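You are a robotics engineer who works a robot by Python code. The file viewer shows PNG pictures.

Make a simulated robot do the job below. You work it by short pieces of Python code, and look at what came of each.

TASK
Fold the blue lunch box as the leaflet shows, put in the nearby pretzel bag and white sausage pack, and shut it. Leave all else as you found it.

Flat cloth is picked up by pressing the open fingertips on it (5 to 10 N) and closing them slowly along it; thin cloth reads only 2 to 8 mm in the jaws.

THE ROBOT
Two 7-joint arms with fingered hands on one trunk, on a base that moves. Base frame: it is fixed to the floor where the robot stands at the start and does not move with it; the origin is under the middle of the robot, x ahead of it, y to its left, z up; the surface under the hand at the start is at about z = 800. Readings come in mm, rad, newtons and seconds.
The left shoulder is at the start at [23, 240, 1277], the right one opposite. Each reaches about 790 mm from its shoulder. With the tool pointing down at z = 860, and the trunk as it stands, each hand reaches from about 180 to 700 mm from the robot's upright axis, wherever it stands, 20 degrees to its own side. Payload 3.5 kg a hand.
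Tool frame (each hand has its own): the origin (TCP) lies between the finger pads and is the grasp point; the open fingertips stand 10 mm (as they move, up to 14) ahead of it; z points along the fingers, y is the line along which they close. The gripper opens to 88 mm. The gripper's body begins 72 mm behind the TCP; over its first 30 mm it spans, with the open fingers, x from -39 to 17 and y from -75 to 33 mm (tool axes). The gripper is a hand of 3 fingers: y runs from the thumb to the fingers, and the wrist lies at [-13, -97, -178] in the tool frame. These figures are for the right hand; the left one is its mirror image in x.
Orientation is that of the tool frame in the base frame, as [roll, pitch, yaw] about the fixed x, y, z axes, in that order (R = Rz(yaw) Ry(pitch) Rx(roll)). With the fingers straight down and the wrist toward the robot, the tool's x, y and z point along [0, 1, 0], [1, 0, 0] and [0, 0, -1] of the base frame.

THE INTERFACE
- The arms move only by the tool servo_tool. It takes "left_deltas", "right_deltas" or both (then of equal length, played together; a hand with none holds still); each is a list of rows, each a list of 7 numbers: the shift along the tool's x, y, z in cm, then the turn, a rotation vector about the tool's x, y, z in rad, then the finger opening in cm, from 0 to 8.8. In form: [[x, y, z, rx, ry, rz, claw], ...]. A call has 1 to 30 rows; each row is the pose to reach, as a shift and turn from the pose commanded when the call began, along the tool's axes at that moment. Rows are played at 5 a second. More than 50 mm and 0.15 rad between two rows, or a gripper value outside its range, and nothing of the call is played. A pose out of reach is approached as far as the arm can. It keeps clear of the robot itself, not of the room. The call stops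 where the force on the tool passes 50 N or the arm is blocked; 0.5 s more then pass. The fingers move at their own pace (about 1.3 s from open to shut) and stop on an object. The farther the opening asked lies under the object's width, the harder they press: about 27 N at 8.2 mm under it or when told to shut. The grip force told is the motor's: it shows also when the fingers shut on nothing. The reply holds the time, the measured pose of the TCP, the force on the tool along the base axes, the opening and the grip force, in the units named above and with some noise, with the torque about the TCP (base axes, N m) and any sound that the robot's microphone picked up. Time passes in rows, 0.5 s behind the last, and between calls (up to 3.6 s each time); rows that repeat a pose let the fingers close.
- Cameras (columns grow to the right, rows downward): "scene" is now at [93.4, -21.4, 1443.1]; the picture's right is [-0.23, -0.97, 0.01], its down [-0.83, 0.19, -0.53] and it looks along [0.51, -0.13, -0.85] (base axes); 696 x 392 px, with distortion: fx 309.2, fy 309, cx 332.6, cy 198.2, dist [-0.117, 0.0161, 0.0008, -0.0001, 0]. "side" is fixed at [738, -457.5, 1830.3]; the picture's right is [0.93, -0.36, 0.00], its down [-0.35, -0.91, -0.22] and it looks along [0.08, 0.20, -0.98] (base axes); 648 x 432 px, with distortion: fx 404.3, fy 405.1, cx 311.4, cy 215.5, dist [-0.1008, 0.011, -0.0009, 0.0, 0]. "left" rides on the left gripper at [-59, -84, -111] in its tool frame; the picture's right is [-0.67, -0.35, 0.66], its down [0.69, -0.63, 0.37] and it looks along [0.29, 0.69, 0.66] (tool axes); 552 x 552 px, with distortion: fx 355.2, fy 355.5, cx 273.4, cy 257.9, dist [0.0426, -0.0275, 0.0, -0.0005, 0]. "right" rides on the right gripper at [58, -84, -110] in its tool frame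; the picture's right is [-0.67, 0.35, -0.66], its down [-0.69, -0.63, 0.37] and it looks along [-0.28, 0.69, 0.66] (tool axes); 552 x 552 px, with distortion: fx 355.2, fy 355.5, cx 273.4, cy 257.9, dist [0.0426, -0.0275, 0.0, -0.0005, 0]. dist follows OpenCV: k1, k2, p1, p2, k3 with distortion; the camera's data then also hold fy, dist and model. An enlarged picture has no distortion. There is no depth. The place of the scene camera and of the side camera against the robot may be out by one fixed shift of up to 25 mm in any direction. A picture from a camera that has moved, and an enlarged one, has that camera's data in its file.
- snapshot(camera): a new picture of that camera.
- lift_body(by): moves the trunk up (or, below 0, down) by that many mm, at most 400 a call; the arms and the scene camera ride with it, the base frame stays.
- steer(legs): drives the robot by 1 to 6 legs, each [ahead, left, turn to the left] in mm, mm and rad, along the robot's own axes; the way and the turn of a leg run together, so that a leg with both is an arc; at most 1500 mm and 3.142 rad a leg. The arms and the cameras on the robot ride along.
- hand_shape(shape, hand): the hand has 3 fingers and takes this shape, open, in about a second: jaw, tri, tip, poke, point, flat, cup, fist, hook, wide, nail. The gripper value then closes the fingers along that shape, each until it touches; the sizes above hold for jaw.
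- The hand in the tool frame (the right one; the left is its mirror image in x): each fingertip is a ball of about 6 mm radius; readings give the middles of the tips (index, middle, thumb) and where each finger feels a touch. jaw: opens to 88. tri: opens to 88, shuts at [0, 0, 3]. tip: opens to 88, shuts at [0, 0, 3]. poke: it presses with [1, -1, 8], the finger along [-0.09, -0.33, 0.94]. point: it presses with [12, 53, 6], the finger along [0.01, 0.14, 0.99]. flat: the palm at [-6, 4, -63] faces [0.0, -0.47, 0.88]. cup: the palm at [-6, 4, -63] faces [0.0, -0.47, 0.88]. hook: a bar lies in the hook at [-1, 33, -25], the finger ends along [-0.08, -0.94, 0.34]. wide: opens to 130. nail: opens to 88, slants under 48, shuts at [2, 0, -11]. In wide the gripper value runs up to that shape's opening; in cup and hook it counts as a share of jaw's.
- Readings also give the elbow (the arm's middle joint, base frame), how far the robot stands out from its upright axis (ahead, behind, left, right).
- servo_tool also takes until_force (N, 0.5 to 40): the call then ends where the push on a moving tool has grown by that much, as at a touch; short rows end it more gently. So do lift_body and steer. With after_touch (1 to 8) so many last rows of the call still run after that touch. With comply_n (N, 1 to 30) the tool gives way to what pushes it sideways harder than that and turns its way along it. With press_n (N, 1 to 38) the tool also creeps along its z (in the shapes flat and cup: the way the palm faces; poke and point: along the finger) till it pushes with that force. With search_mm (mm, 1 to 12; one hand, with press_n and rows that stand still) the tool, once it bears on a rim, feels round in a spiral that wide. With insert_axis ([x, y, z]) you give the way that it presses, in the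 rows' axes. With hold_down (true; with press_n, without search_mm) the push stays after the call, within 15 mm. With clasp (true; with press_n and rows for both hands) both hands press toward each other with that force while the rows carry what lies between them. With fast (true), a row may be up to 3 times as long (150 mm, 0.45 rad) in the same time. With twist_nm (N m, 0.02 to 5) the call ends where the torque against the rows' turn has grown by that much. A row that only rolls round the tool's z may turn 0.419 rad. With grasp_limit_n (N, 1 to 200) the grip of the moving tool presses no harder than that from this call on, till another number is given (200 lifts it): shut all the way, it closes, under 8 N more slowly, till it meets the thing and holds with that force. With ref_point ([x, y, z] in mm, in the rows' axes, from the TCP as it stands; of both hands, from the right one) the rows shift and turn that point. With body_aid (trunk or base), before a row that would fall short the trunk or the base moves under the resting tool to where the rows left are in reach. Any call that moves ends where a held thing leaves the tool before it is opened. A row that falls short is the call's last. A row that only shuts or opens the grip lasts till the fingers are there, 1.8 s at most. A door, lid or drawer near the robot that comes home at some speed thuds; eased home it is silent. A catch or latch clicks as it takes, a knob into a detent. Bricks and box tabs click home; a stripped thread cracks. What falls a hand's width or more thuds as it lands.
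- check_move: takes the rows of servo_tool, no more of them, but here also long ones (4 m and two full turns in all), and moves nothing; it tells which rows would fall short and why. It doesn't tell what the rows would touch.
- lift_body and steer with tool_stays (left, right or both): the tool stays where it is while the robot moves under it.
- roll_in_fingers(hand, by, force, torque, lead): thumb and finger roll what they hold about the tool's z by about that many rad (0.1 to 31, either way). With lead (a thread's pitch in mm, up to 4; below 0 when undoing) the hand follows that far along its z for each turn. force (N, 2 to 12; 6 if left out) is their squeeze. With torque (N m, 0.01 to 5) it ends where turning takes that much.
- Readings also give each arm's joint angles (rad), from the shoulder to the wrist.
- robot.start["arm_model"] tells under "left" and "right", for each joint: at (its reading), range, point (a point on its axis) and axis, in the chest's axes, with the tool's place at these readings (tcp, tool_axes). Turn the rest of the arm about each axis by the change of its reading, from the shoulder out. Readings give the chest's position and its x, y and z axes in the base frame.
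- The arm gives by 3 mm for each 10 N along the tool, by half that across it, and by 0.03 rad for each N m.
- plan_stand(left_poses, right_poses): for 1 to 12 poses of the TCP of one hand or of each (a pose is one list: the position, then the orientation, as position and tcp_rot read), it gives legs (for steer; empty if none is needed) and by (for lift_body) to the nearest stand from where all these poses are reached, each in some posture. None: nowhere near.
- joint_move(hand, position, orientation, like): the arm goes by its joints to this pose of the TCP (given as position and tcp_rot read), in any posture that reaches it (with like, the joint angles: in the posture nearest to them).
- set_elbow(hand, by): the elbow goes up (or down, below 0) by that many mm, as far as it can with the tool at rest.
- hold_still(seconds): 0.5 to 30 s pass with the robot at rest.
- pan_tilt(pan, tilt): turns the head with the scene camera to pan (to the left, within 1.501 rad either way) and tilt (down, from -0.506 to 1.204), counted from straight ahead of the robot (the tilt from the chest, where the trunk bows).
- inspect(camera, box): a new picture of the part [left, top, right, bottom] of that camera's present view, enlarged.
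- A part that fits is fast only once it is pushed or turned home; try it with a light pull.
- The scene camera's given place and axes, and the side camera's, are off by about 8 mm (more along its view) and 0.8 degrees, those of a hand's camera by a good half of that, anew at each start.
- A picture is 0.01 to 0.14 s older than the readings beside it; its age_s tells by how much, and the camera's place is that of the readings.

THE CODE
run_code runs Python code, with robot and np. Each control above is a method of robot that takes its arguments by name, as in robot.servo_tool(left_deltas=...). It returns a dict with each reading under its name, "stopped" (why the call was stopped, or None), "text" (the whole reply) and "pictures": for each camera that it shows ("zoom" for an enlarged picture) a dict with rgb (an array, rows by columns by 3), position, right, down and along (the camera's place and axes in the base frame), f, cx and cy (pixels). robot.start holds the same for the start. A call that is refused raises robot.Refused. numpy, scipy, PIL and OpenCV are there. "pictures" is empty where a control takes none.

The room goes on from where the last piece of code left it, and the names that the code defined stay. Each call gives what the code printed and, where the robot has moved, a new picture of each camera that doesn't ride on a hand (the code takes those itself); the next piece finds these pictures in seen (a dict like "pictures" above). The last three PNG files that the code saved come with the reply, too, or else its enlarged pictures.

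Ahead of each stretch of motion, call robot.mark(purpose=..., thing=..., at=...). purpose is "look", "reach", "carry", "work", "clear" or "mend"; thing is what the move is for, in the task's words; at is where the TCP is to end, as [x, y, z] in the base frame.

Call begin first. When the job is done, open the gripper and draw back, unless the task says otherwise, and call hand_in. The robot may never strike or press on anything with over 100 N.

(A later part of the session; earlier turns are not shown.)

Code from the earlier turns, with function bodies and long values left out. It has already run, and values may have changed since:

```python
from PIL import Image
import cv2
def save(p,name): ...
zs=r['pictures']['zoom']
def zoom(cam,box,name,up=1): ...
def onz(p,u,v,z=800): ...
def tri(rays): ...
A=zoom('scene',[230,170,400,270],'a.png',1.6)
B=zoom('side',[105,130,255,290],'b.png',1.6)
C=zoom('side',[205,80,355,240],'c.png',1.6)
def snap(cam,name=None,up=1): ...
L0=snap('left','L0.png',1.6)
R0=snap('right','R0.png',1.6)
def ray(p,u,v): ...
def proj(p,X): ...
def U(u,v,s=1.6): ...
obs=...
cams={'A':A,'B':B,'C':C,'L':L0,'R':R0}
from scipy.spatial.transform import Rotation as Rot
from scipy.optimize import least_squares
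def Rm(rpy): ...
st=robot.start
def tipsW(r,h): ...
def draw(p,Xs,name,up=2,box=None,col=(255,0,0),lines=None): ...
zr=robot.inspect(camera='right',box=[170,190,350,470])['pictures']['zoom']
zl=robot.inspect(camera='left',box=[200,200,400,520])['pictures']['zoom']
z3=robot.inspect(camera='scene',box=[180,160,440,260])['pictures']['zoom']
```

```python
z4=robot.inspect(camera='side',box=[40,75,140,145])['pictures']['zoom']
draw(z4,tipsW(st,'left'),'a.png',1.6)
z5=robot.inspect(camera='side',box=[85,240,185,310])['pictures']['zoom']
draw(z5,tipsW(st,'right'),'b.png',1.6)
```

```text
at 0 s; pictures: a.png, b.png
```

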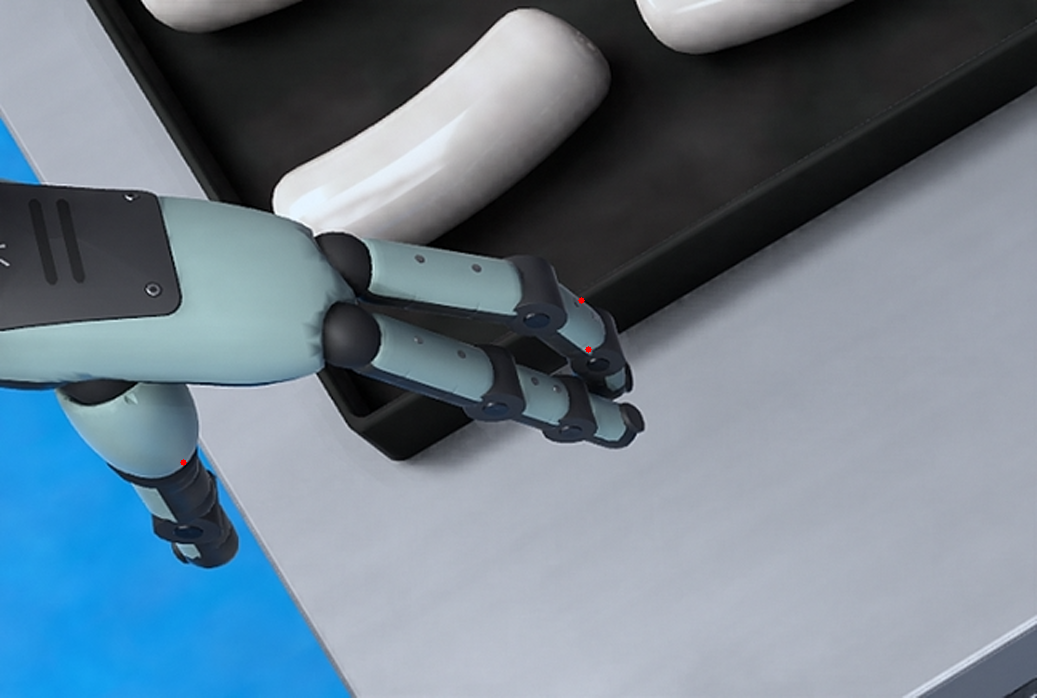

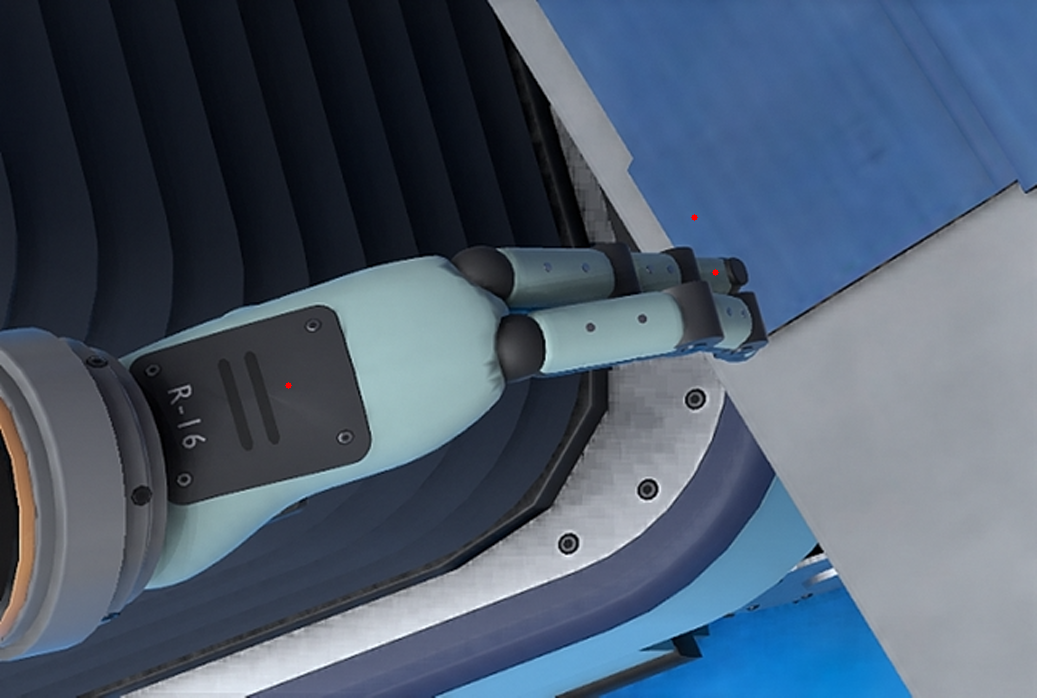

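```python
tl,tr=tipsW(st,'left'),tipsW(st,'right')
known=[('right',zr,tr[0],U(528,165),2),('right',zr,tr[1],U(581,226),2),('right',zr,tr[2],U(266,772),5),
('left',zl,tl[0],U(328,136),2),('left',zl,tl[1],U(276,192),2),('left',zl,tl[2],U(612,795),6),
('scene',z3,tr[0],U(1215,224,2),1),('scene',z3,tr[1],U(1247,220,2),1),('scene',z3,tl[0],U(194,266,2),1),('scene',z3,tl[1],U(149,274,2),1),('scene',z3,tl[2],U(177,555,2),1.5),('scene',z3,tr[2],U(1326,445,2),2),
('side',z4,tl[0],U(620,425),1.5),('side',z4,tl[1],U(610,378),1.5),('side',z4,tl[2],U(212,545),1.5),('side',z5,tr[0],U(724,280),1.5),('side',z5,tr[1],U(742,337),2)]
cn={'A':'scene','B':'side','C':'side','L':'left','R':'right'}
CI=['scene','side','left','right']
def corr(p,e):
    # e: shift (camera axes) and rotvec (camera axes)
    M=np.array([p['right'],p['down'],p['along']]).T
    M2=M@Rot.from_rotvec(e[3:]).as_matrix()
    q=dict(p); q['position']=np.array(p['position'])+M@e[:3]; q['right'],q['down'],q['along']=M2.T
    return q
names=list(obs)
def res(x):
    E={c:x[6*i:6*i+6] for i,c in enumerate(CI)}; z0=x[24]; P=x[25:].reshape(-1,2); r=[]
    for c in CI:
        s=(15,0.012) if c in('scene','side') else (3.5,0.007)
        r+=list(E[c][:3]/s[0])+list(E[c][3:]/s[1])
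    r.append((z0-802)/10)
    for k,Pk in zip(names,P):
        for c,u,v in obs[k]:
            r+=list((proj(corr(cams[c],E[cn[c]]),[*Pk,z0])-U(u,v))/1.3)
    for c,p,X,uv,s in known:
        dist=np.linalg.norm(X-p['position'])
        r+=list((proj(corr(p,E[c]),X)-uv)/p['f']*dist/(s if c in('scene','side') else s/2))
    return np.array(r)
x0=np.r_[np.zeros(24),802,np.concatenate([onz(cams[obs[k][0][0]],*U(*obs[k][0][1:]),802)[:2] for k in names])]
sol=least_squares(res,x0,x_scale='jac'); x=sol.x
print(sol.cost,len(sol.fun)); ERR={c:x[6*i:6*i+6] for i,c in enumerate(CI)}
np.set_printoptions(suppress=True,precision=3,linewidth=160)
print(ERR,x[24]); cov=np.linalg.inv(sol.jac.T@sol.jac); print(np.sqrt(np.diag(cov))[24:29])
PW={k:p for k,p in zip(names,x[25:].reshape(-1,2))}
ex=(PW['lidL']+PW['lidR'])/2-(PW['inL']+PW['inR'])/2; ex/=np.linalg.norm(ex); ey=np.array([-ex[1],ex[0]])
O=(PW['cutL']+PW['cutR'])/2
print('O',O,'yaw',np.degrees(np.arctan2(ex[1],ex[0])))
for k in names: print(k,PW[k].round(1),np.round([(PW[k]-O)@ex,(PW[k]-O)@ey],1))
print(sol.fun[-34:].round(1))
```

```text
33.400184272670536 185
{'scene': array([-21.575,  -6.807,  10.362,  -0.006,  -0.005,  -0.008]), 'side': array([ -5.458, -18.115, -11.067,  -0.002,   0.004,   0.002]), 'left': array([-1.448,  0.16 , 10.067,  0.005, -0.005,  0.004]), 'right': array([ -1.366,   4.558, -11.391,   0.002,   0.001,   0.005])} 802.8968544018591
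[1.42  0.988 0.801 1.    0.925]
O [526.172 -88.503] yaw 13.802463883933175
inL [343.4 -24.3] [-162.2  105.9]
inR [ 394.3 -229.2] [-161.7 -105.2]
earLc [442.4   9.4] [-58.  115.1]
earLtip [427.4  69.8] [-58.1 177.3]
earLtop [444.3  84.6] [-38.3 187.6]
earRc [ 497.7 -214. ] [ -57.6 -115.1]
earRtip [ 512.2 -274.6] [ -58.  -177.4]
cutL [499.1  21.8] [ -0.  113.5]
cutR [ 553.3 -198.8] [   0.  -113.5]
sideLb [648.9 136.5] [172.8 189.2]
sideRb [ 739.4 -231.3] [ 173.  -189.6]
baseBL [668.7  62.7] [174.5 112.8]
baseBR [ 723.3 -156. ] [ 175.3 -112.6]
lidL [920.8 123.6] [433.8 111.9]
lidR [974.  -92.9] [ 433.8 -111.1]
frontL [421.2   1.9] [-80.4 112.8]
frontR [ 474.8 -217.1] [ -80.6 -112.6]
slotL_l [512.2  -9.9] [ 5.2 79.7]
slotL_r [520.9 -45. ] [ 5.2 43.5]
slotR_l [ 542.  -129.8] [  5.5 -43.9]
slotR_r [ 550.  -164.9] [  4.9 -79.9]
topslot_l [437.8 -76.5] [-82.9  32.7]
topslot_r [ 453.3 -140.3] [-83.1 -32.9]
[ 0.4  0.8  0.2 -0.2  0.6 -1.8  0.3  0.8  0.4  0.2 -1.1 -2.4  0.4  1.4  0.7  0.2 -0.5  0.7 -0.5  0.   0.5 -1.7 -0.8 -0.6 -0.8  0.3 -0.3 -0.2  0.5 -1.  -0.5
  0.2  0.  -0.2]
at 0 s; pictures: none, as the robot has not moved
```

```python
YAW=np.arctan2(ex[1],ex[0]); ZT=801.0
class Fr:
    def __init__(s,o,yaw,z=ZT): s.o=np.array([o[0],o[1],z],float); s.yaw=yaw; s.R=Rot.from_euler('z',yaw).as_matrix()
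    def w(s,p): return s.o+np.array(p,float)@s.R.T
    def l(s,p): return (np.array(p,float)-s.o)@s.R
BF=Fr(O,YAW)
def projN(p,X):
    q=np.array(X,float)-np.array(p['position'])
    z=q@np.array(p['along']); x=(q@np.array(p['right']))/z; y=(q@np.array(p['down']))/z
    if p.get('dist') is not None:
        k1,k2,p1,p2,k3=p['dist']; r2=x*x+y*y; c=1+k1*r2+k2*r2*r2+k3*r2**3
        x,y=x*c+2*p1*x*y+p2*(r2+2*x*x), y*c+p1*(r2+2*y*y)+2*p2*x*y
    u=p['cx']+p['f']*x; v=p['cy']+p.get('fy',p['f'])*y
    u=np.where(z>0,u,-100)
    return u,v
def cz(cam,box): return corr(robot.inspect(camera=cam,box=[int(b) for b in box])['pictures']['zoom'],ERR[cam])
def rect(p,xr,yr,z,name,s=2,F=None,grid=50):
    F=F or BF
    xs=np.arange(xr[1],xr[0],-1/s); ys=np.arange(yr[1],yr[0],-1/s)
    Y,X=np.meshgrid(ys,xs); W=F.w(np.stack([X,Y,np.full_like(X,z)],-1))
    u,v=projN(p,W)
    im=cv2.remap(np.asarray(p['rgb']).astype(np.uint8),u.astype(np.float32),v.astype(np.float32),cv2.INTER_CUBIC)
    ov=im.copy()
    for gx in np.arange(np.ceil(xr[0]/grid)*grid,xr[1],grid):
        r=int(round((xr[1]-gx)*s)); cv2.line(ov,(0,r),(im.shape[1],r),(255,255,0),1)
    for gy in np.arange(np.ceil(yr[0]/grid)*grid,yr[1],grid):
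        c=int(round((yr[1]-gy)*s)); cv2.line(ov,(c,0),(c,im.shape[0]),(255,255,0),1)
    im=cv2.addWeighted(im,.7,ov,.3,0)
    for gx in np.arange(np.ceil(xr[0]/grid)*grid,xr[1],grid):
        r=int(round((xr[1]-gx)*s)); cv2.putText(im,str(int(gx)),(2,r-2),0,.4,(255,0,0),1,cv2.LINE_AA)
    for gy in np.arange(np.ceil(yr[0]/grid)*grid,yr[1],grid):
        c=int(round((yr[1]-gy)*s)); cv2.putText(im,str(int(gy)),(c+2,12),0,.4,(255,0,0),1,cv2.LINE_AA)
    Image.fromarray(im).save(name); return im
S0=cz('side',[60,20,560,400])
rect(S0,(-250,600),(-750,450),2,'a.png',1.2)
S1=cz('side',[105,80,360,290])
rect(S1,(-200,500),(-260,260),2,'b.png',1.8);
```

```text
at 0 s; pictures: a.png, b.png
```

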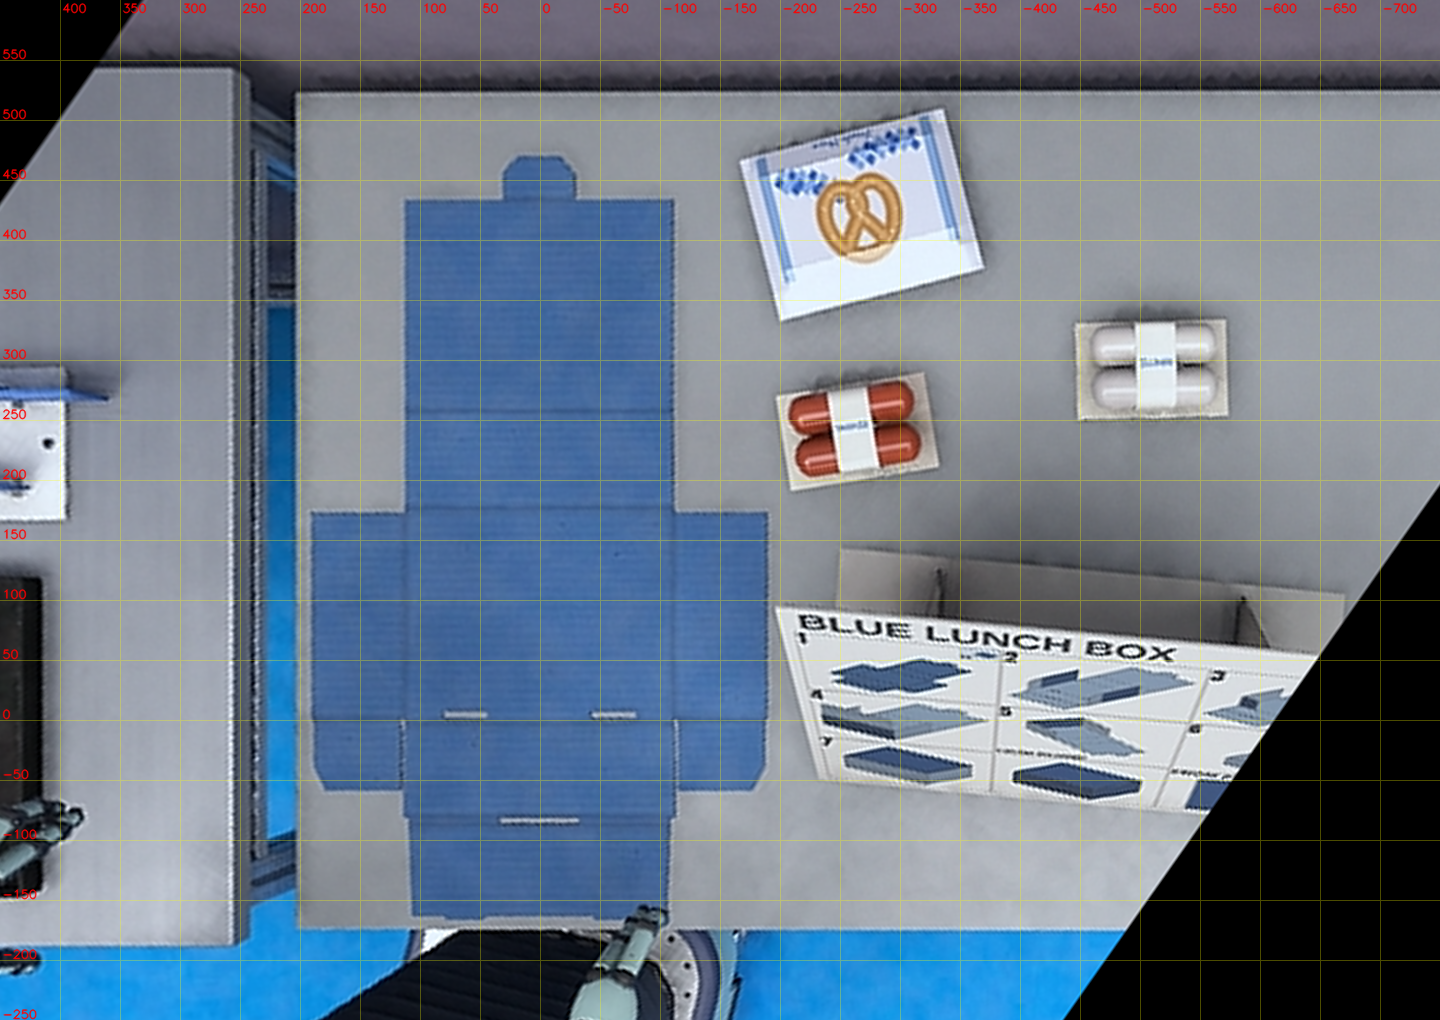

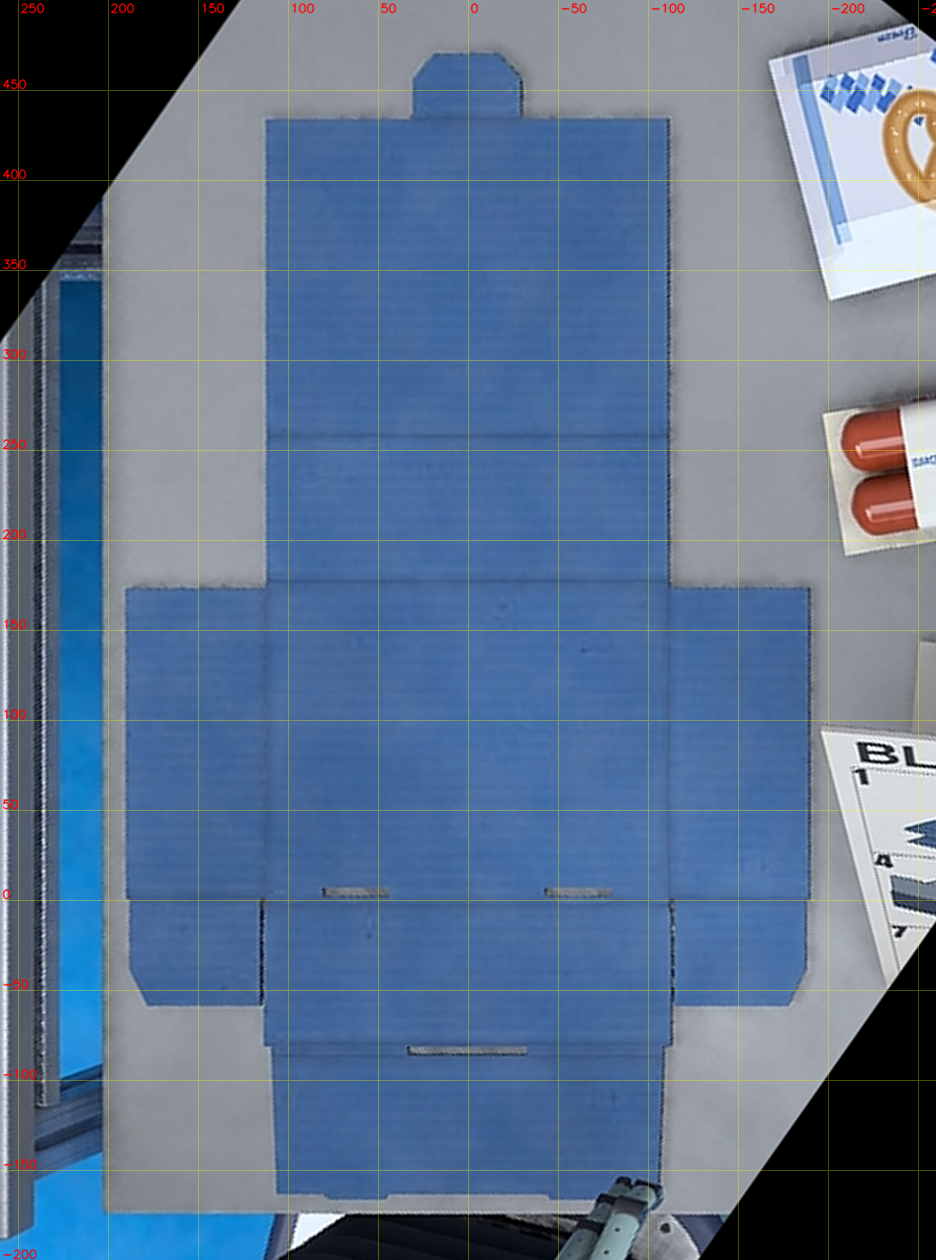

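```python
a=zoom('right',[185,170,305,290],'a.png',1.8)
b=zoom('left',[420,220,540,320],'b.png',1.8)
c=zoom('scene',[375,10,560,175],'c.png',1.6)
```

```text
at 0 s; pictures: a.png, b.png, c.png
```

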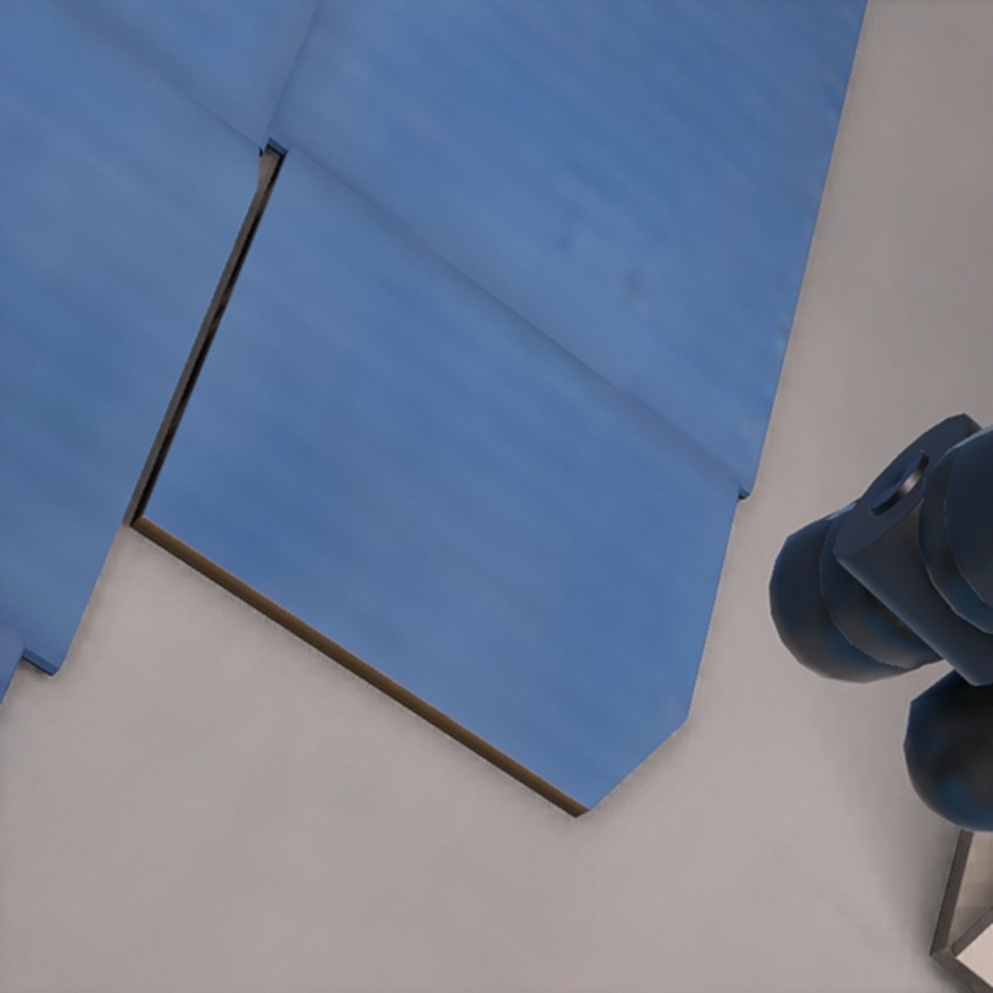

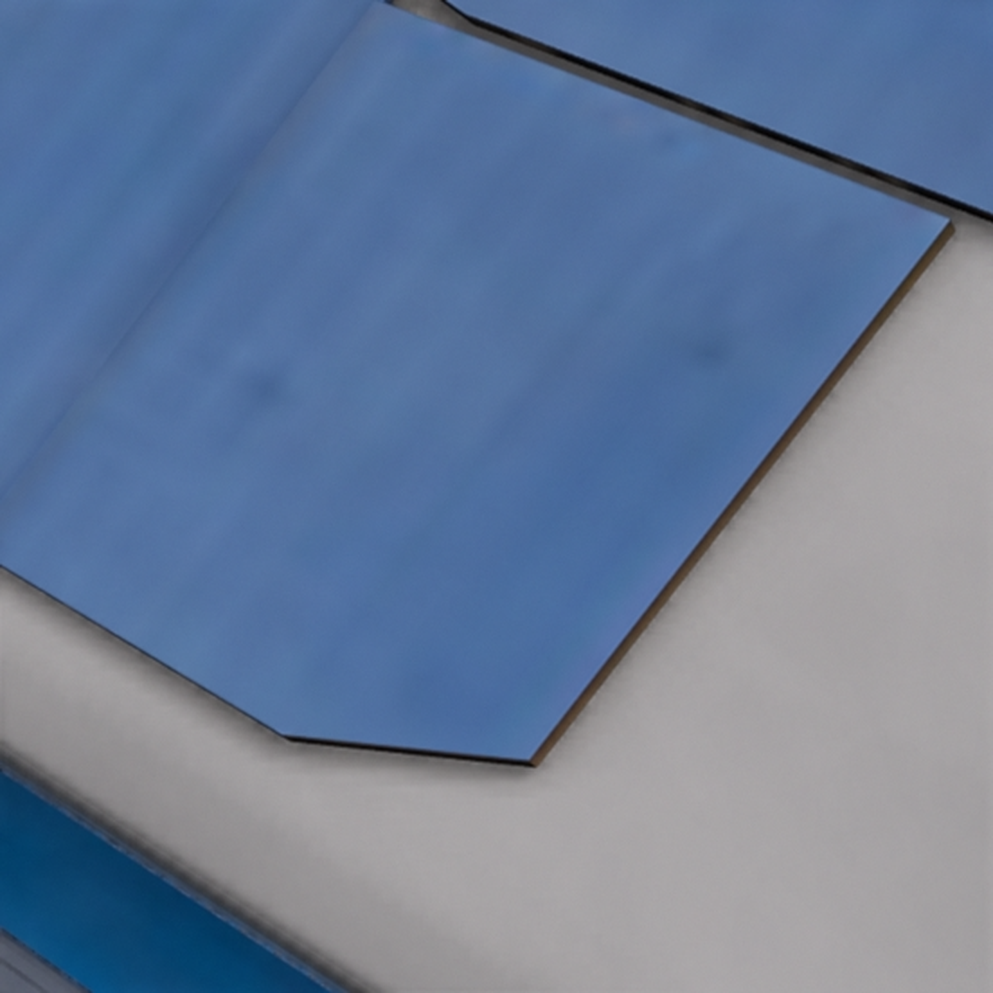

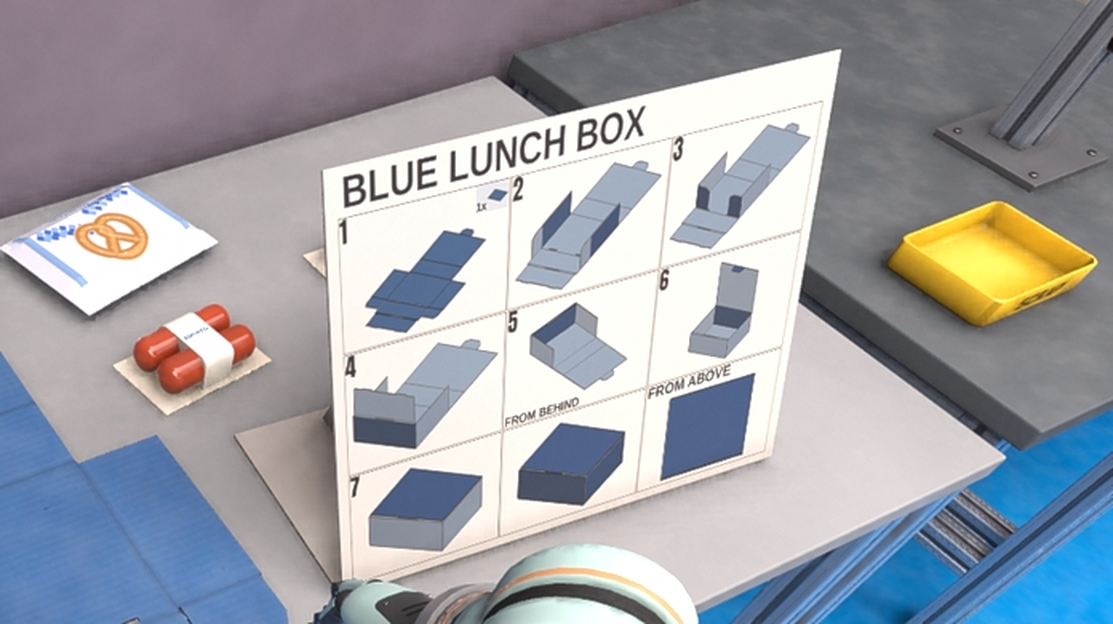

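```python
cc=corr(c,ERR['scene'])
def rto(p,Xl): 
    X=BF.w(Xl); o=np.array(p['position']); d=X-o; return o,d/np.linalg.norm(d)
X,e=tri([ray(cc,*U(322,169)),rto(S0,(96,-196,2))]); print('leaf TL',BF.l(X),e); LT=BF.l(X)
print('leaf TR',BF.l(onz(cc,*U(839,50),X[2])),'BR',BF.l(onz(cc,*U(772,455),ZT)))
sc=corr(robot.start['pictures']['scene'],ERR['scene'])
X,e=tri([ray(corr(zs,ERR['scene']),111,27),ray(corr(L0,ERR['left']),*U(291,249))]); print('next table far corner',BF.l(X),e)
X,e=tri([ray(corr(zs,ERR['scene']),136,47),ray(corr(L0,ERR['left']),*U(333,257))]); print('own table far corner',BF.l(X),e)
a=zoom('right',[180,360,272,452],'a.png',1.4)
b=zoom('right',[300,25,392,140],'b.png',1.8)
c2=zoom('scene',[305,40,385,88],'c.png',1.6)
```

```text
leaf TL [ 102.595 -245.923  265.87 ] [np.float64(0.033888720947087815), np.float64(0.03388872094718569)]
leaf TR [  64.457 -665.785  265.87 ] BR [ -83.085 -662.306    0.   ]
next table far corner [515.48  226.115  52.279] [np.float64(1.086783321342004), np.float64(1.0867833213418898)]
own table far corner [527.606 203.969  -3.414] [np.float64(2.1424998814603784), np.float64(2.142499881460319)]
at 0 s; pictures: a.png, b.png, c.png
```

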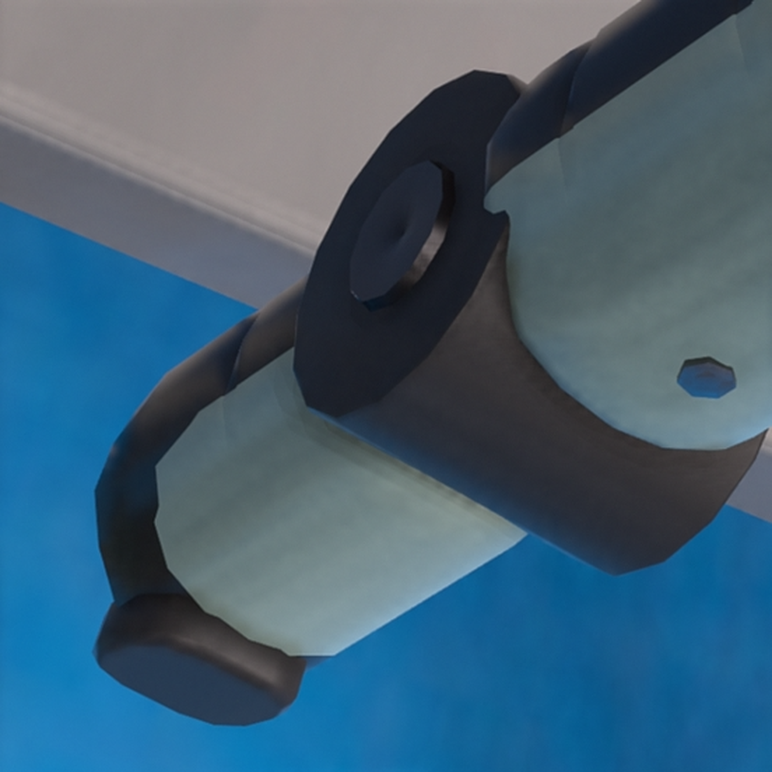

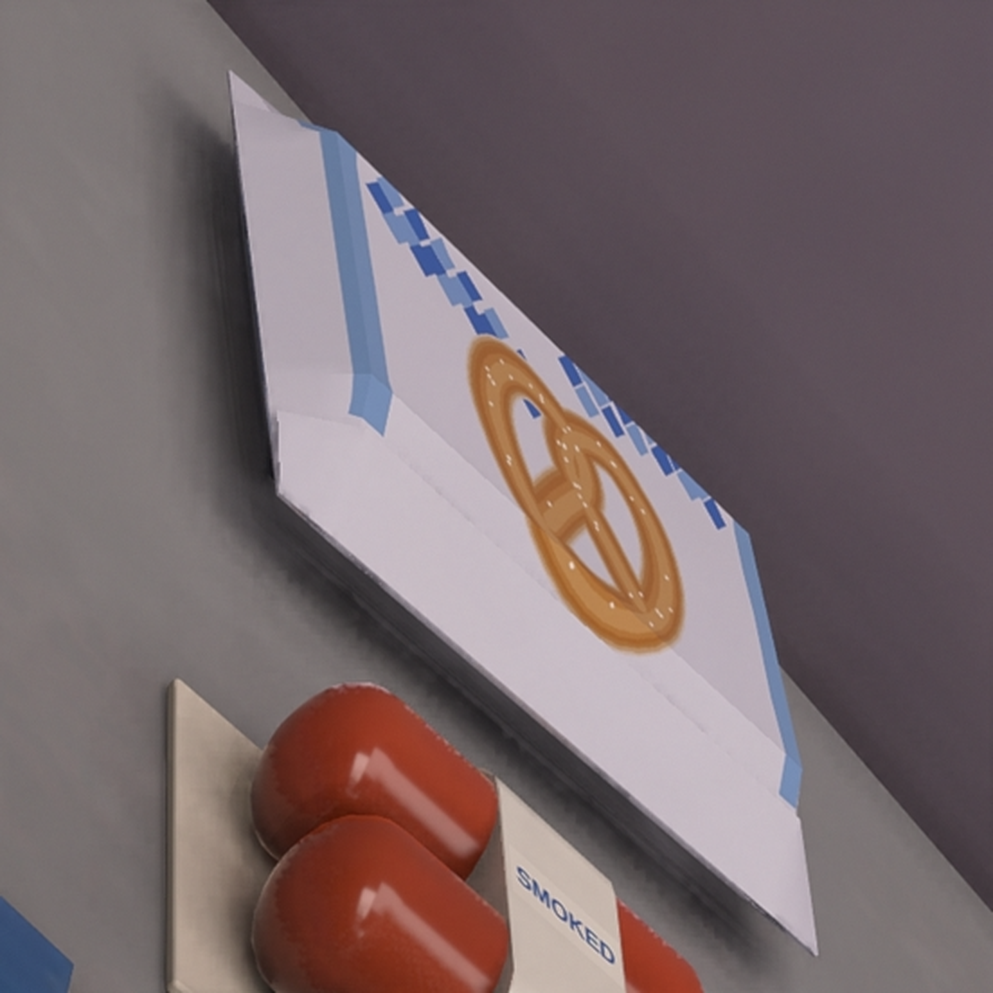

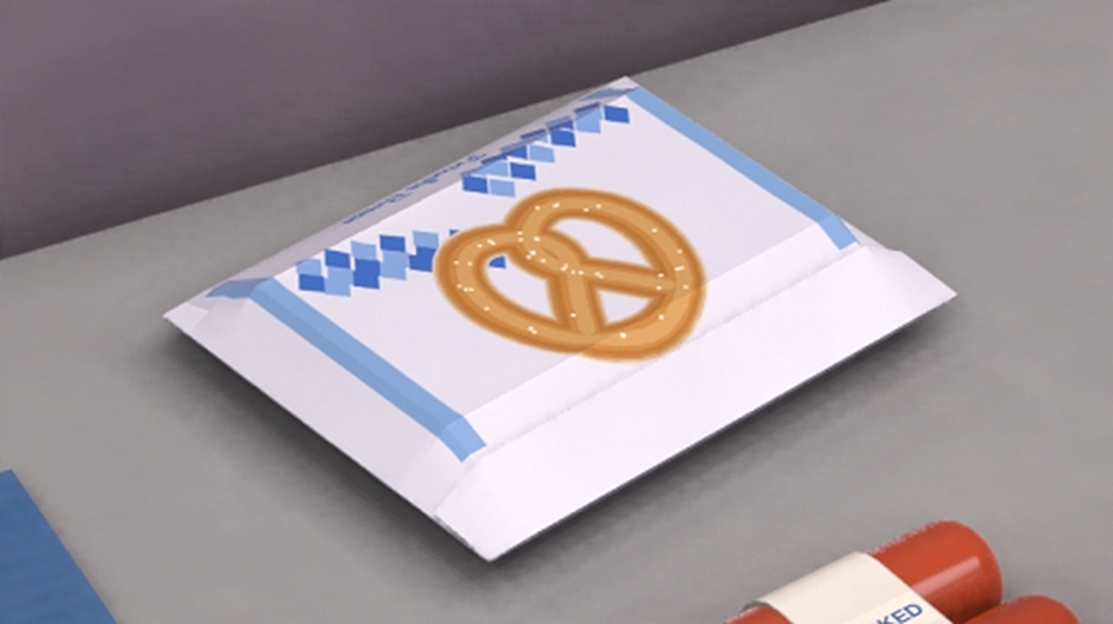

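```python
def RT(head,pitch=0,roll=0,F=None):
    """tool z down, tool y at heading (deg, in frame F); pitch>0 raises the fingers (z swings toward y); roll about horizontal heading axis"""
    F=F or BF
    R0_=np.array([[0,1,0],[1,0,0],[0,0,-1.]]).T
    return F.R@Rot.from_euler('z',head,degrees=True).as_matrix()@Rot.from_euler('x',roll,degrees=True).as_matrix()@Rot.from_euler('y',-pitch,degrees=True).as_matrix()@R0_
def rpy(R): return Rot.from_matrix(R).as_euler('xyz')
def pose(p,R): return [float(v) for v in p]+[float(v) for v in rpy(R)]
for x_,y_ in [(100,0),(200,0),(300,0),(420,-268),(293,-510)]:
    try: print(x_,y_,robot.plan_stand(right_poses=[pose(BF.w((x_,y_,10)),RT(15))])['text'])
    except Exception as e: print(e)
sd=corr(robot.start['pictures']['side'],ERR['side'])
z6=cz('side',[0,120,220,340])
circ=lambda r,z:[[r*np.cos(t),r*np.sin(t),z] for t in np.linspace(0,2*np.pi,25)]
draw(z6,[],'a.png',2,lines=[circ(100,800),circ(150,800),circ(250,250)])
draw(sc,[],'b.png',2,lines=[circ(100,800),circ(150,800),circ(200,800)])
print(BF.l([0,0,800]))
```

```text
100 0 legs: []
by: -300.0
200 0 legs: [[0.0, 0.0, 0.262]]
by: -300.0
300 0 legs: [[75.0, -75.0, 0.0], [0.0, 0.0, 0.524]]
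by: -300.0
420 -268 legs: [[300.0, -300.0, 0.0], [0.0, 0.0, 0.524]]
by: -200.0
293 -510 legs: [[300.0, -225.0, 0.0], [0.0, 0.0, 0.262]]
by: -200.0
[-489.864  211.479   -1.   ]
at 0 s; pictures: scene, side, a.png, b.png
```

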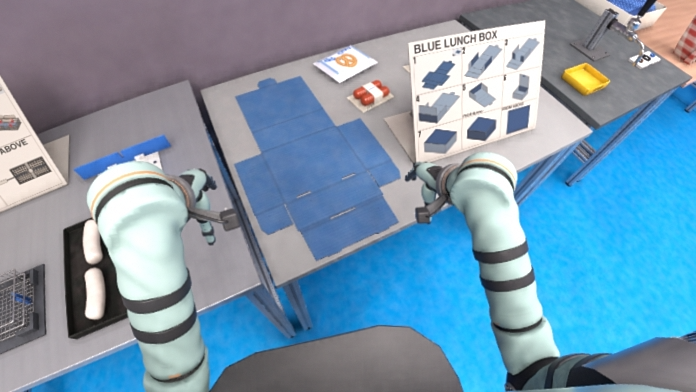

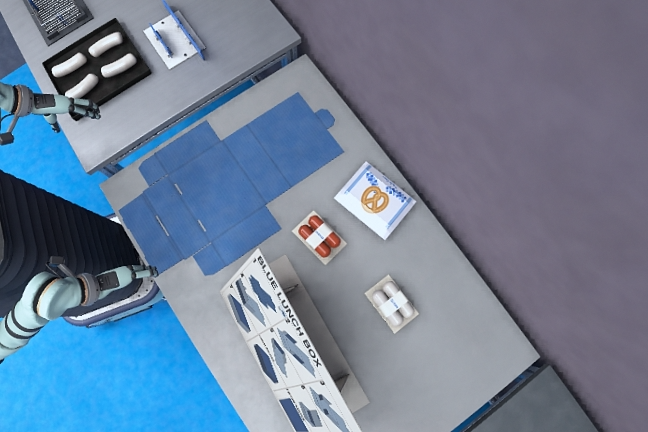

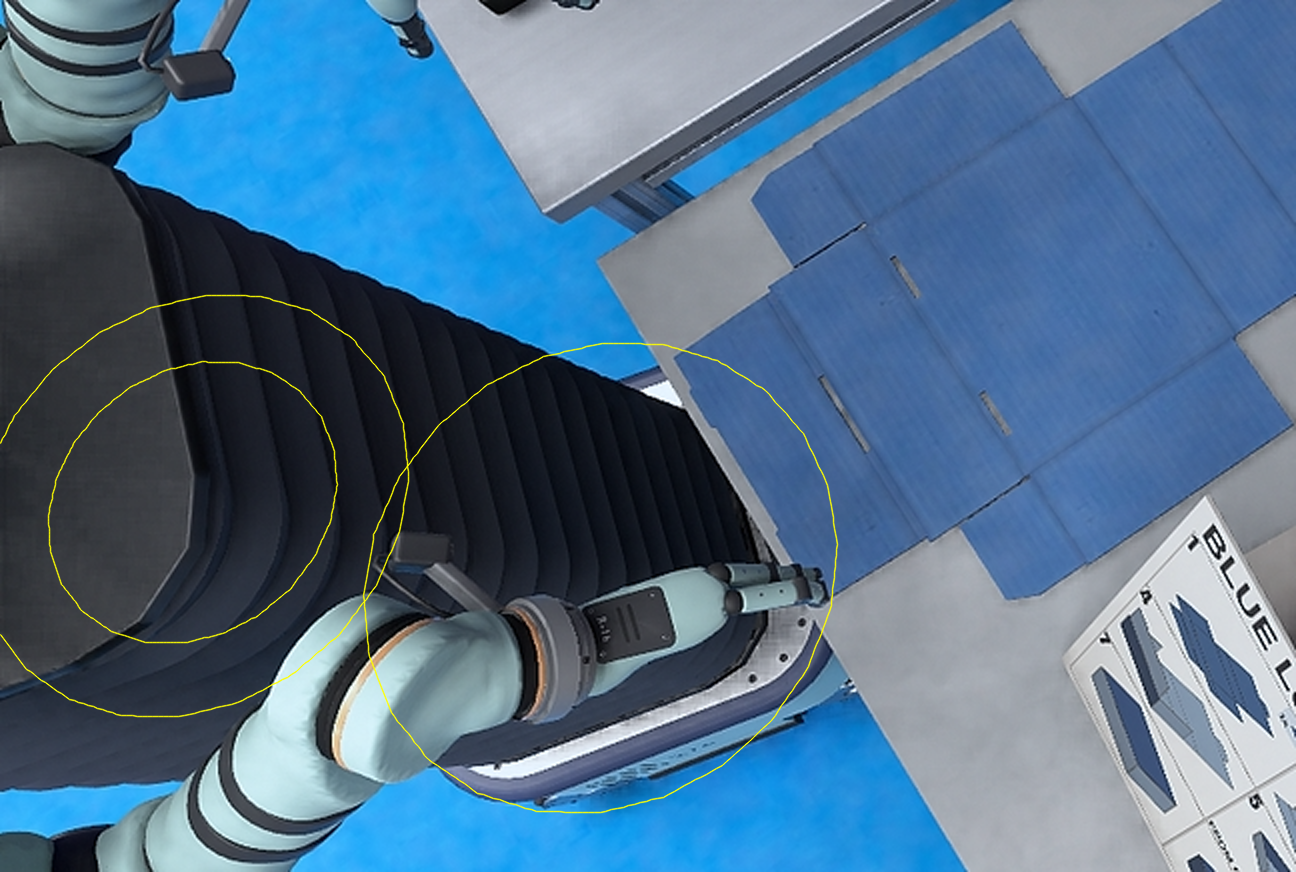

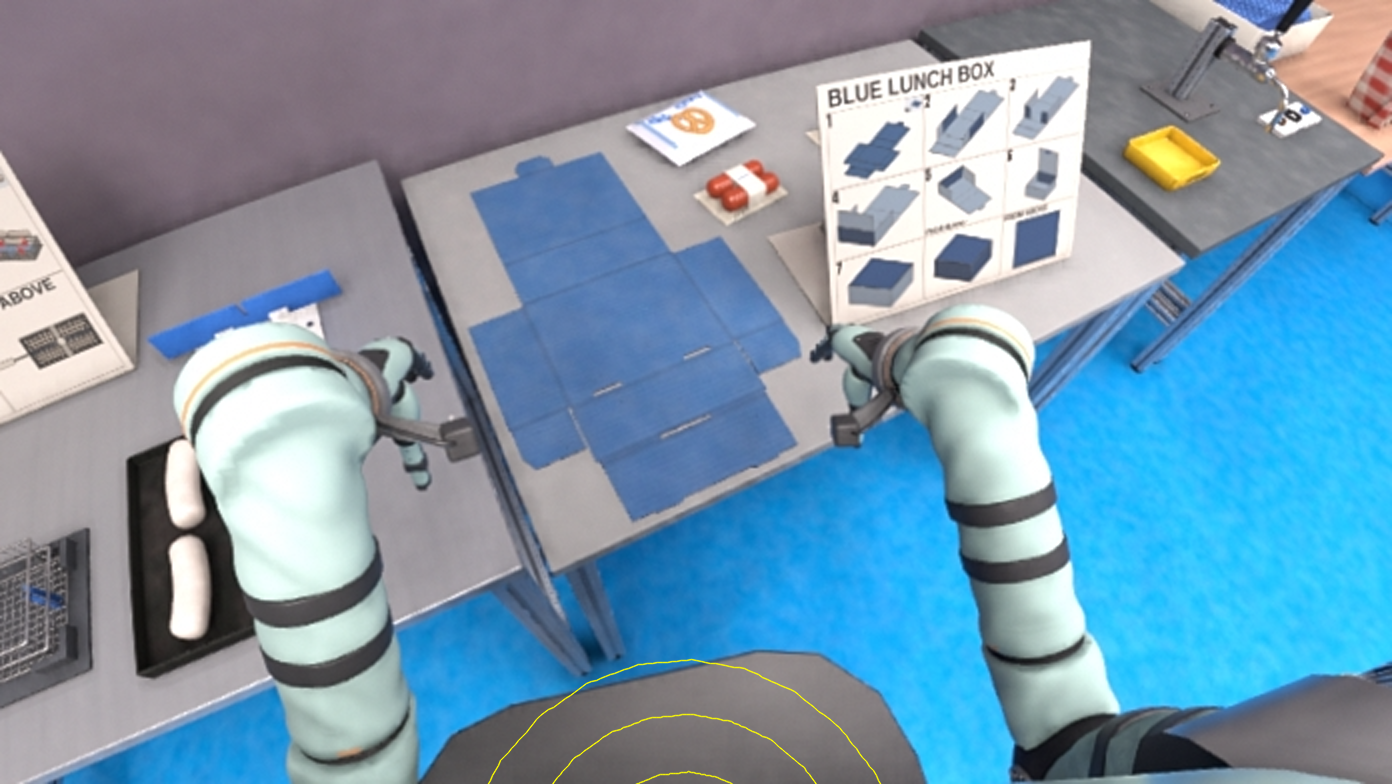

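```python
from scipy.spatial.transform import Slerp
from scipy.ndimage import gaussian_filter1d
S=dict(robot.start); G={'left':8.8,'right':8.8}
def upd(r):
    for k,v in r.items():
        if k not in('pictures',): S[k]=v
    return r
def cur(h): return np.array(S[h+'_position'],float),Rm(S[h+'_tcp_rot'])
def show(r=None,hs=('left','right')):
    if r is not None:
        if r.get('stopped'): print('STOPPED:',r['stopped'])
        for ln in r['text'].split('\n'):
            key=ln.split(':')[0]
            if not any(key.endswith(k) for k in('_position','_tcp_rot','_ft_force','_wrist_torque','_width','_grasp_force','_shape','_fingertips','_joint angles','_elbow','time_s','(down, up)','heading','stands out','chest position','chest axes','pan, tilt')): print(' |',ln)
    for h in hs:
        p,R=cur(h)
        print(h,'tcp',BF.l(p).round(1),'y',(R[:,1]@BF.R).round(2),'z',(R[:,2]@BF.R).round(2),'F',(np.array(S[h+'_ft_force'])@BF.R).round(1),'w',S[h+'_width'],'g',S[h+'_grasp_force'],'elbow',BF.l(S[h+'_elbow']).round(0))
        print('   tips',BF.l(tipsW(S,h)).round(1).tolist(),'q',np.round(S[h+'_joint angles'],2).tolist())
    x_,y_,hd=S['robot x, y, heading']; print('t',S['time_s'],'robot',BF.l([x_,y_,ZT])[:2].round(1),round(np.degrees(hd-BF.yaw),1),'chest',np.round(BF.l(S['chest position']),0))
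def dense(h,wps,v,w,rnd):
    p0,R0_=cur(h); P=[p0];Rs=[R0_];Gs=[G[h]]
    for wp in wps:
        P.append(np.array(wp[0],float) if wp[0] is not None else P[-1]); Rs.append(wp[1] if len(wp)>1 and wp[1] is not None else Rs[-1]); Gs.append(wp[2] if len(wp)>2 and wp[2] is not None else Gs[-1])
    c=[0]
    for i in range(len(P)-1):
        vv=wps[i][3] if len(wps[i])>3 else v
        c.append(c[-1]+max(np.linalg.norm(P[i+1]-P[i])/vv,Rot.from_matrix(Rs[i].T@Rs[i+1]).magnitude()/w,abs(Gs[i+1]-Gs[i])/1.6,1e-3))
    c=np.array(c); s=np.linspace(0,c[-1],400)
    Pd=np.stack([np.interp(s,c,np.array(P)[:,k]) for k in range(3)],1); Gd=np.interp(s,c,Gs)
    if rnd>0 and len(P)>2:
        sg=rnd/(s[1]-s[0]); n=399
        ext=np.r_[2*Pd[0]-Pd[n:0:-1],Pd,2*Pd[-1]-Pd[-2::-1]]
        Pd=gaussian_filter1d(ext,min(sg,90),axis=0,mode='nearest')[n:n+400]
    return s,Pd,Slerp(c,Rot.from_matrix(np.array(Rs))),Gd
def torows(h,poses):
    p0,R0_=cur(h)
    return [[float(a) for a in np.r_[(p-p0)@R0_/10,Rot.from_matrix(R0_.T@R).as_rotvec(),g]] for p,R,g in poses]
def plan(left=None,right=None,v=42,w=0.135,rnd=0.6,hold=0,n=None):
    D={h:dense(h,wp,v,w,rnd) for h,wp in(('left',left),('right',right)) if wp}
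    L=max(d[0][-1] for d in D.values())
    N=n or max(1,int(np.ceil(L+(1.0 if L>2 else 0))))
    sp=np.ones(N)
    if N>3: sp[0]=sp[-1]=0.5
    t=np.cumsum(sp)/sp.sum(); out={}
    for h,(s,Pd,sl,Gd) in D.items():
        ss=np.clip(t*s[-1],0,s[-1])
        ps=[(np.array([np.interp(q,s,Pd[:,k]) for k in range(3)]),sl(q).as_matrix(),float(np.interp(q,s,Gd))) for q in ss]
        out[h]=ps+[ps[-1]]*hold
    return out
def chk(pl):
    N=len(next(iter(pl.values()))); idx=np.unique(np.linspace(0,N-1,min(N,30)).round().astype(int))
    return robot.check_move(**{h+'_deltas':torows(h,[ps[i] for i in idx]) for h,ps in pl.items()})['text']
def play(pl,**kw):
    N=len(next(iter(pl.values()))); i=0
    while i<N:
        j=min(N,i+30)
        r=upd(robot.servo_tool(**{h+'_deltas':torows(h,ps[i:j]) for h,ps in pl.items()},**kw))
        for h,ps in pl.items(): G[h]=ps[j-1][2]
        if r.get('stopped'): break
        i=j
    return r
def mark(purpose,thing,at): robot.mark(purpose=purpose,thing=thing,at=[float(round(a,1)) for a in at])
def leg_to(xl,yl,hdl):
    x_,y_,hd=S['robot x, y, heading']; T=BF.w((xl,yl,0))[:2]-[x_,y_]; th=(np.radians(hdl)+BF.yaw-hd+np.pi)%(2*np.pi)-np.pi
    c_,s_=np.cos(hd),np.sin(hd); d=np.array([c_*T[0]+s_*T[1],-s_*T[0]+c_*T[1]])
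    if abs(th)>1e-4:
        V=np.array([[np.sin(th),-(1-np.cos(th))],[1-np.cos(th),np.sin(th)]])/th; d=np.linalg.solve(V,d)
    return [float(d[0]),float(d[1]),float(th)]
lg=leg_to(-475,0,0); print(lg)
mark('reach','blue lunch box blank',BF.w((-93,-242,123)))
r=upd(robot.steer(legs=[lg])); show(r)
```

```text
[40.92047380390818, -211.52912183234957, 0.23889843966223845]
left tcp [-91.  123.4 211.6] y [ 1.   -0.01 -0.  ] z [-0.  0. -1.] F [ 0.7  0.1 -0.6] w 87.8 g 0.0 elbow [-384.  186.  188.]
   tips [[-42.5, 117.7, 209.2], [-41.0, 131.9, 208.3], [-140.9, 123.4, 211.1]] q [0.18, -0.13, -0.25, 2.3, 0.58, -2.32, 0.99]
right tcp [ -95.4 -253.   123. ] y [ 1.   -0.01 -0.  ] z [-0.  0. -1.] F [ 0.4 -0.7  0. ] w 87.6 g 0.1 elbow [-447. -288.  177.]
   tips [[-46.5, -248.7, 120.4], [-45.8, -262.8, 119.7], [-145.4, -251.9, 121.9]] q [-0.03, 0.15, -0.04, 2.2, 0.65, -1.8, 0.68]
t 2.2 robot [-474.    -3.6] -0.6 chest [-494.   -8.  476.]
at 2 s; pictures: scene, side
```

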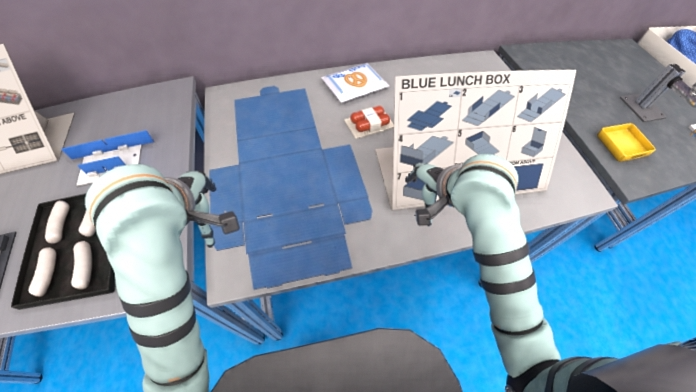

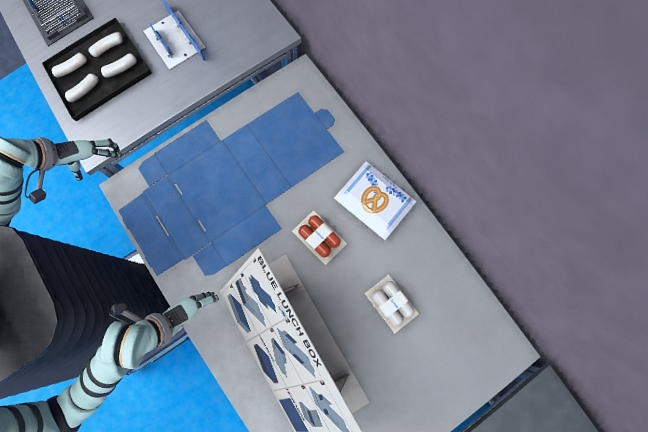

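```python
pl=plan(right=[(BF.w((-60,-130,123)),RT(12)),(BF.w((100,0,118)),RT(22))],left=[(BF.w((-30,190,215)),RT(-68))])
print(len(pl['left']),chk(pl))
```

```text
10 every row is in reach
left fingertips at the last pose, as now bent (base frame): [[474.0, 47.0, 1015.0], [486.0, 54.0, 1014.0], [420.0, 130.0, 1016.0]]
right fingertips at the last pose, as now bent (base frame): [[659.0, -29.0, 920.0], [668.0, -39.0, 919.0], [582.0, -90.0, 921.0]]
at 2 s; pictures: scene, side
```

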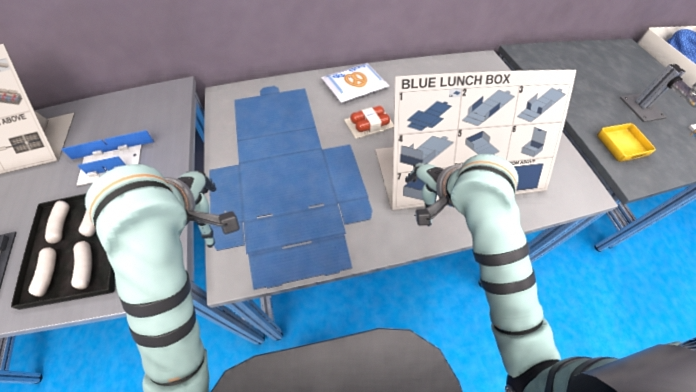

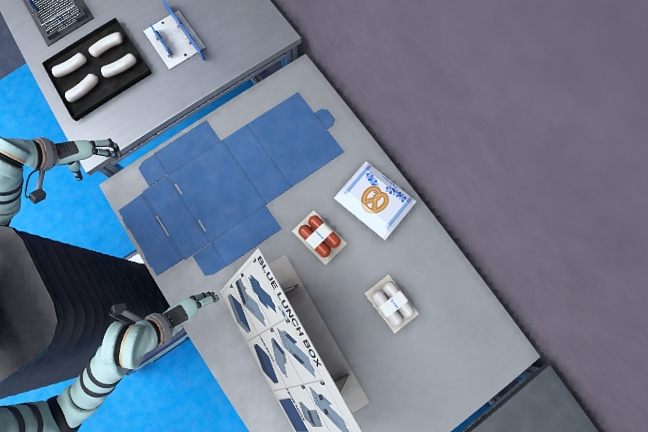

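```python
mark('reach','blue lunch box blank',BF.w((100,0,10)))
pl=plan(right=[(BF.w((-60,-130,123)),RT(12)),(BF.w((100,0,120)),RT(22))],left=[(BF.w((-40,250,215)),RT(-68))])
r=play(pl); show(r)
r=upd(robot.lift_body(by=-95)); show(r)
print(S['chest axes'],S['trunk travel left (down, up)'])
```

```text
| left joints allow a turn about the tool's z of: [4.014, -2.269]
 | right joints allow a turn about the tool's z of: [1.222, -1.047]
left tcp [-41.4 251.3 215.3] y [ 0.38 -0.93  0.01] z [ 0.01 -0.01 -1.  ] F [-0.2 -0.5  1.3] w 87.8 g 0.0 elbow [-315.  373.  243.]
   tips [[-28.1, 204.4, 213.5], [-14.3, 208.5, 212.7], [-60.5, 297.4, 214.2]] q [0.39, 0.51, 0.12, 1.84, 1.91, -2.22, 0.02]
right tcp [101.    2.3 123.6] y [ 0.93  0.38 -0.  ] z [-0. -0. -1.] F [-0.8 -0.5  0.6] w 87.6 g 0.1 elbow [-201. -237.  301.]
   tips [[144.5, 25.0, 121.0], [150.6, 12.2, 120.3], [54.4, -15.8, 122.5]] q [0.92, 0.17, -0.73, 1.12, 0.78, -1.26, 0.81]
t 5.4 robot [-474.1   -3.4] -0.6 chest [-493.   -3.  475.]
left tcp [-41.3 252.9 121.4] y [ 0.38 -0.93  0.  ] z [ 0. -0. -1.] F [ 0.2  1.1 -0.2] w 87.8 g 0.1 elbow [-314.  493.  271.]
   tips [[-28.1, 205.9, 119.4], [-14.3, 210.0, 118.5], [-60.4, 299.0, 120.5]] q [0.48, 1.16, -0.36, 1.95, 1.96, -1.37, -0.2]
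right tcp [100.    4.8  28.4] y [0.93 0.38 0.  ] z [ 0. -0. -1.] F [-0.1  0.5  0.6] w 87.6 g 0.2 elbow [-214. -216.  161.]
   tips [[143.4, 27.7, 25.9], [149.5, 14.9, 25.3], [53.4, -13.4, 27.2]] q [0.81, 0.04, -0.46, 1.28, 0.61, -1.44, 0.71]
t 7.1 robot [-474.1   -3.4] -0.6 chest [-470.   -3.  379.]
[[0.9674, 0.2296, -0.1073], [-0.231, 0.9729, -0.0012], [0.1042, 0.026, 0.9942]] [-257.0, 198.0]
at 7 s; pictures: scene, side
```

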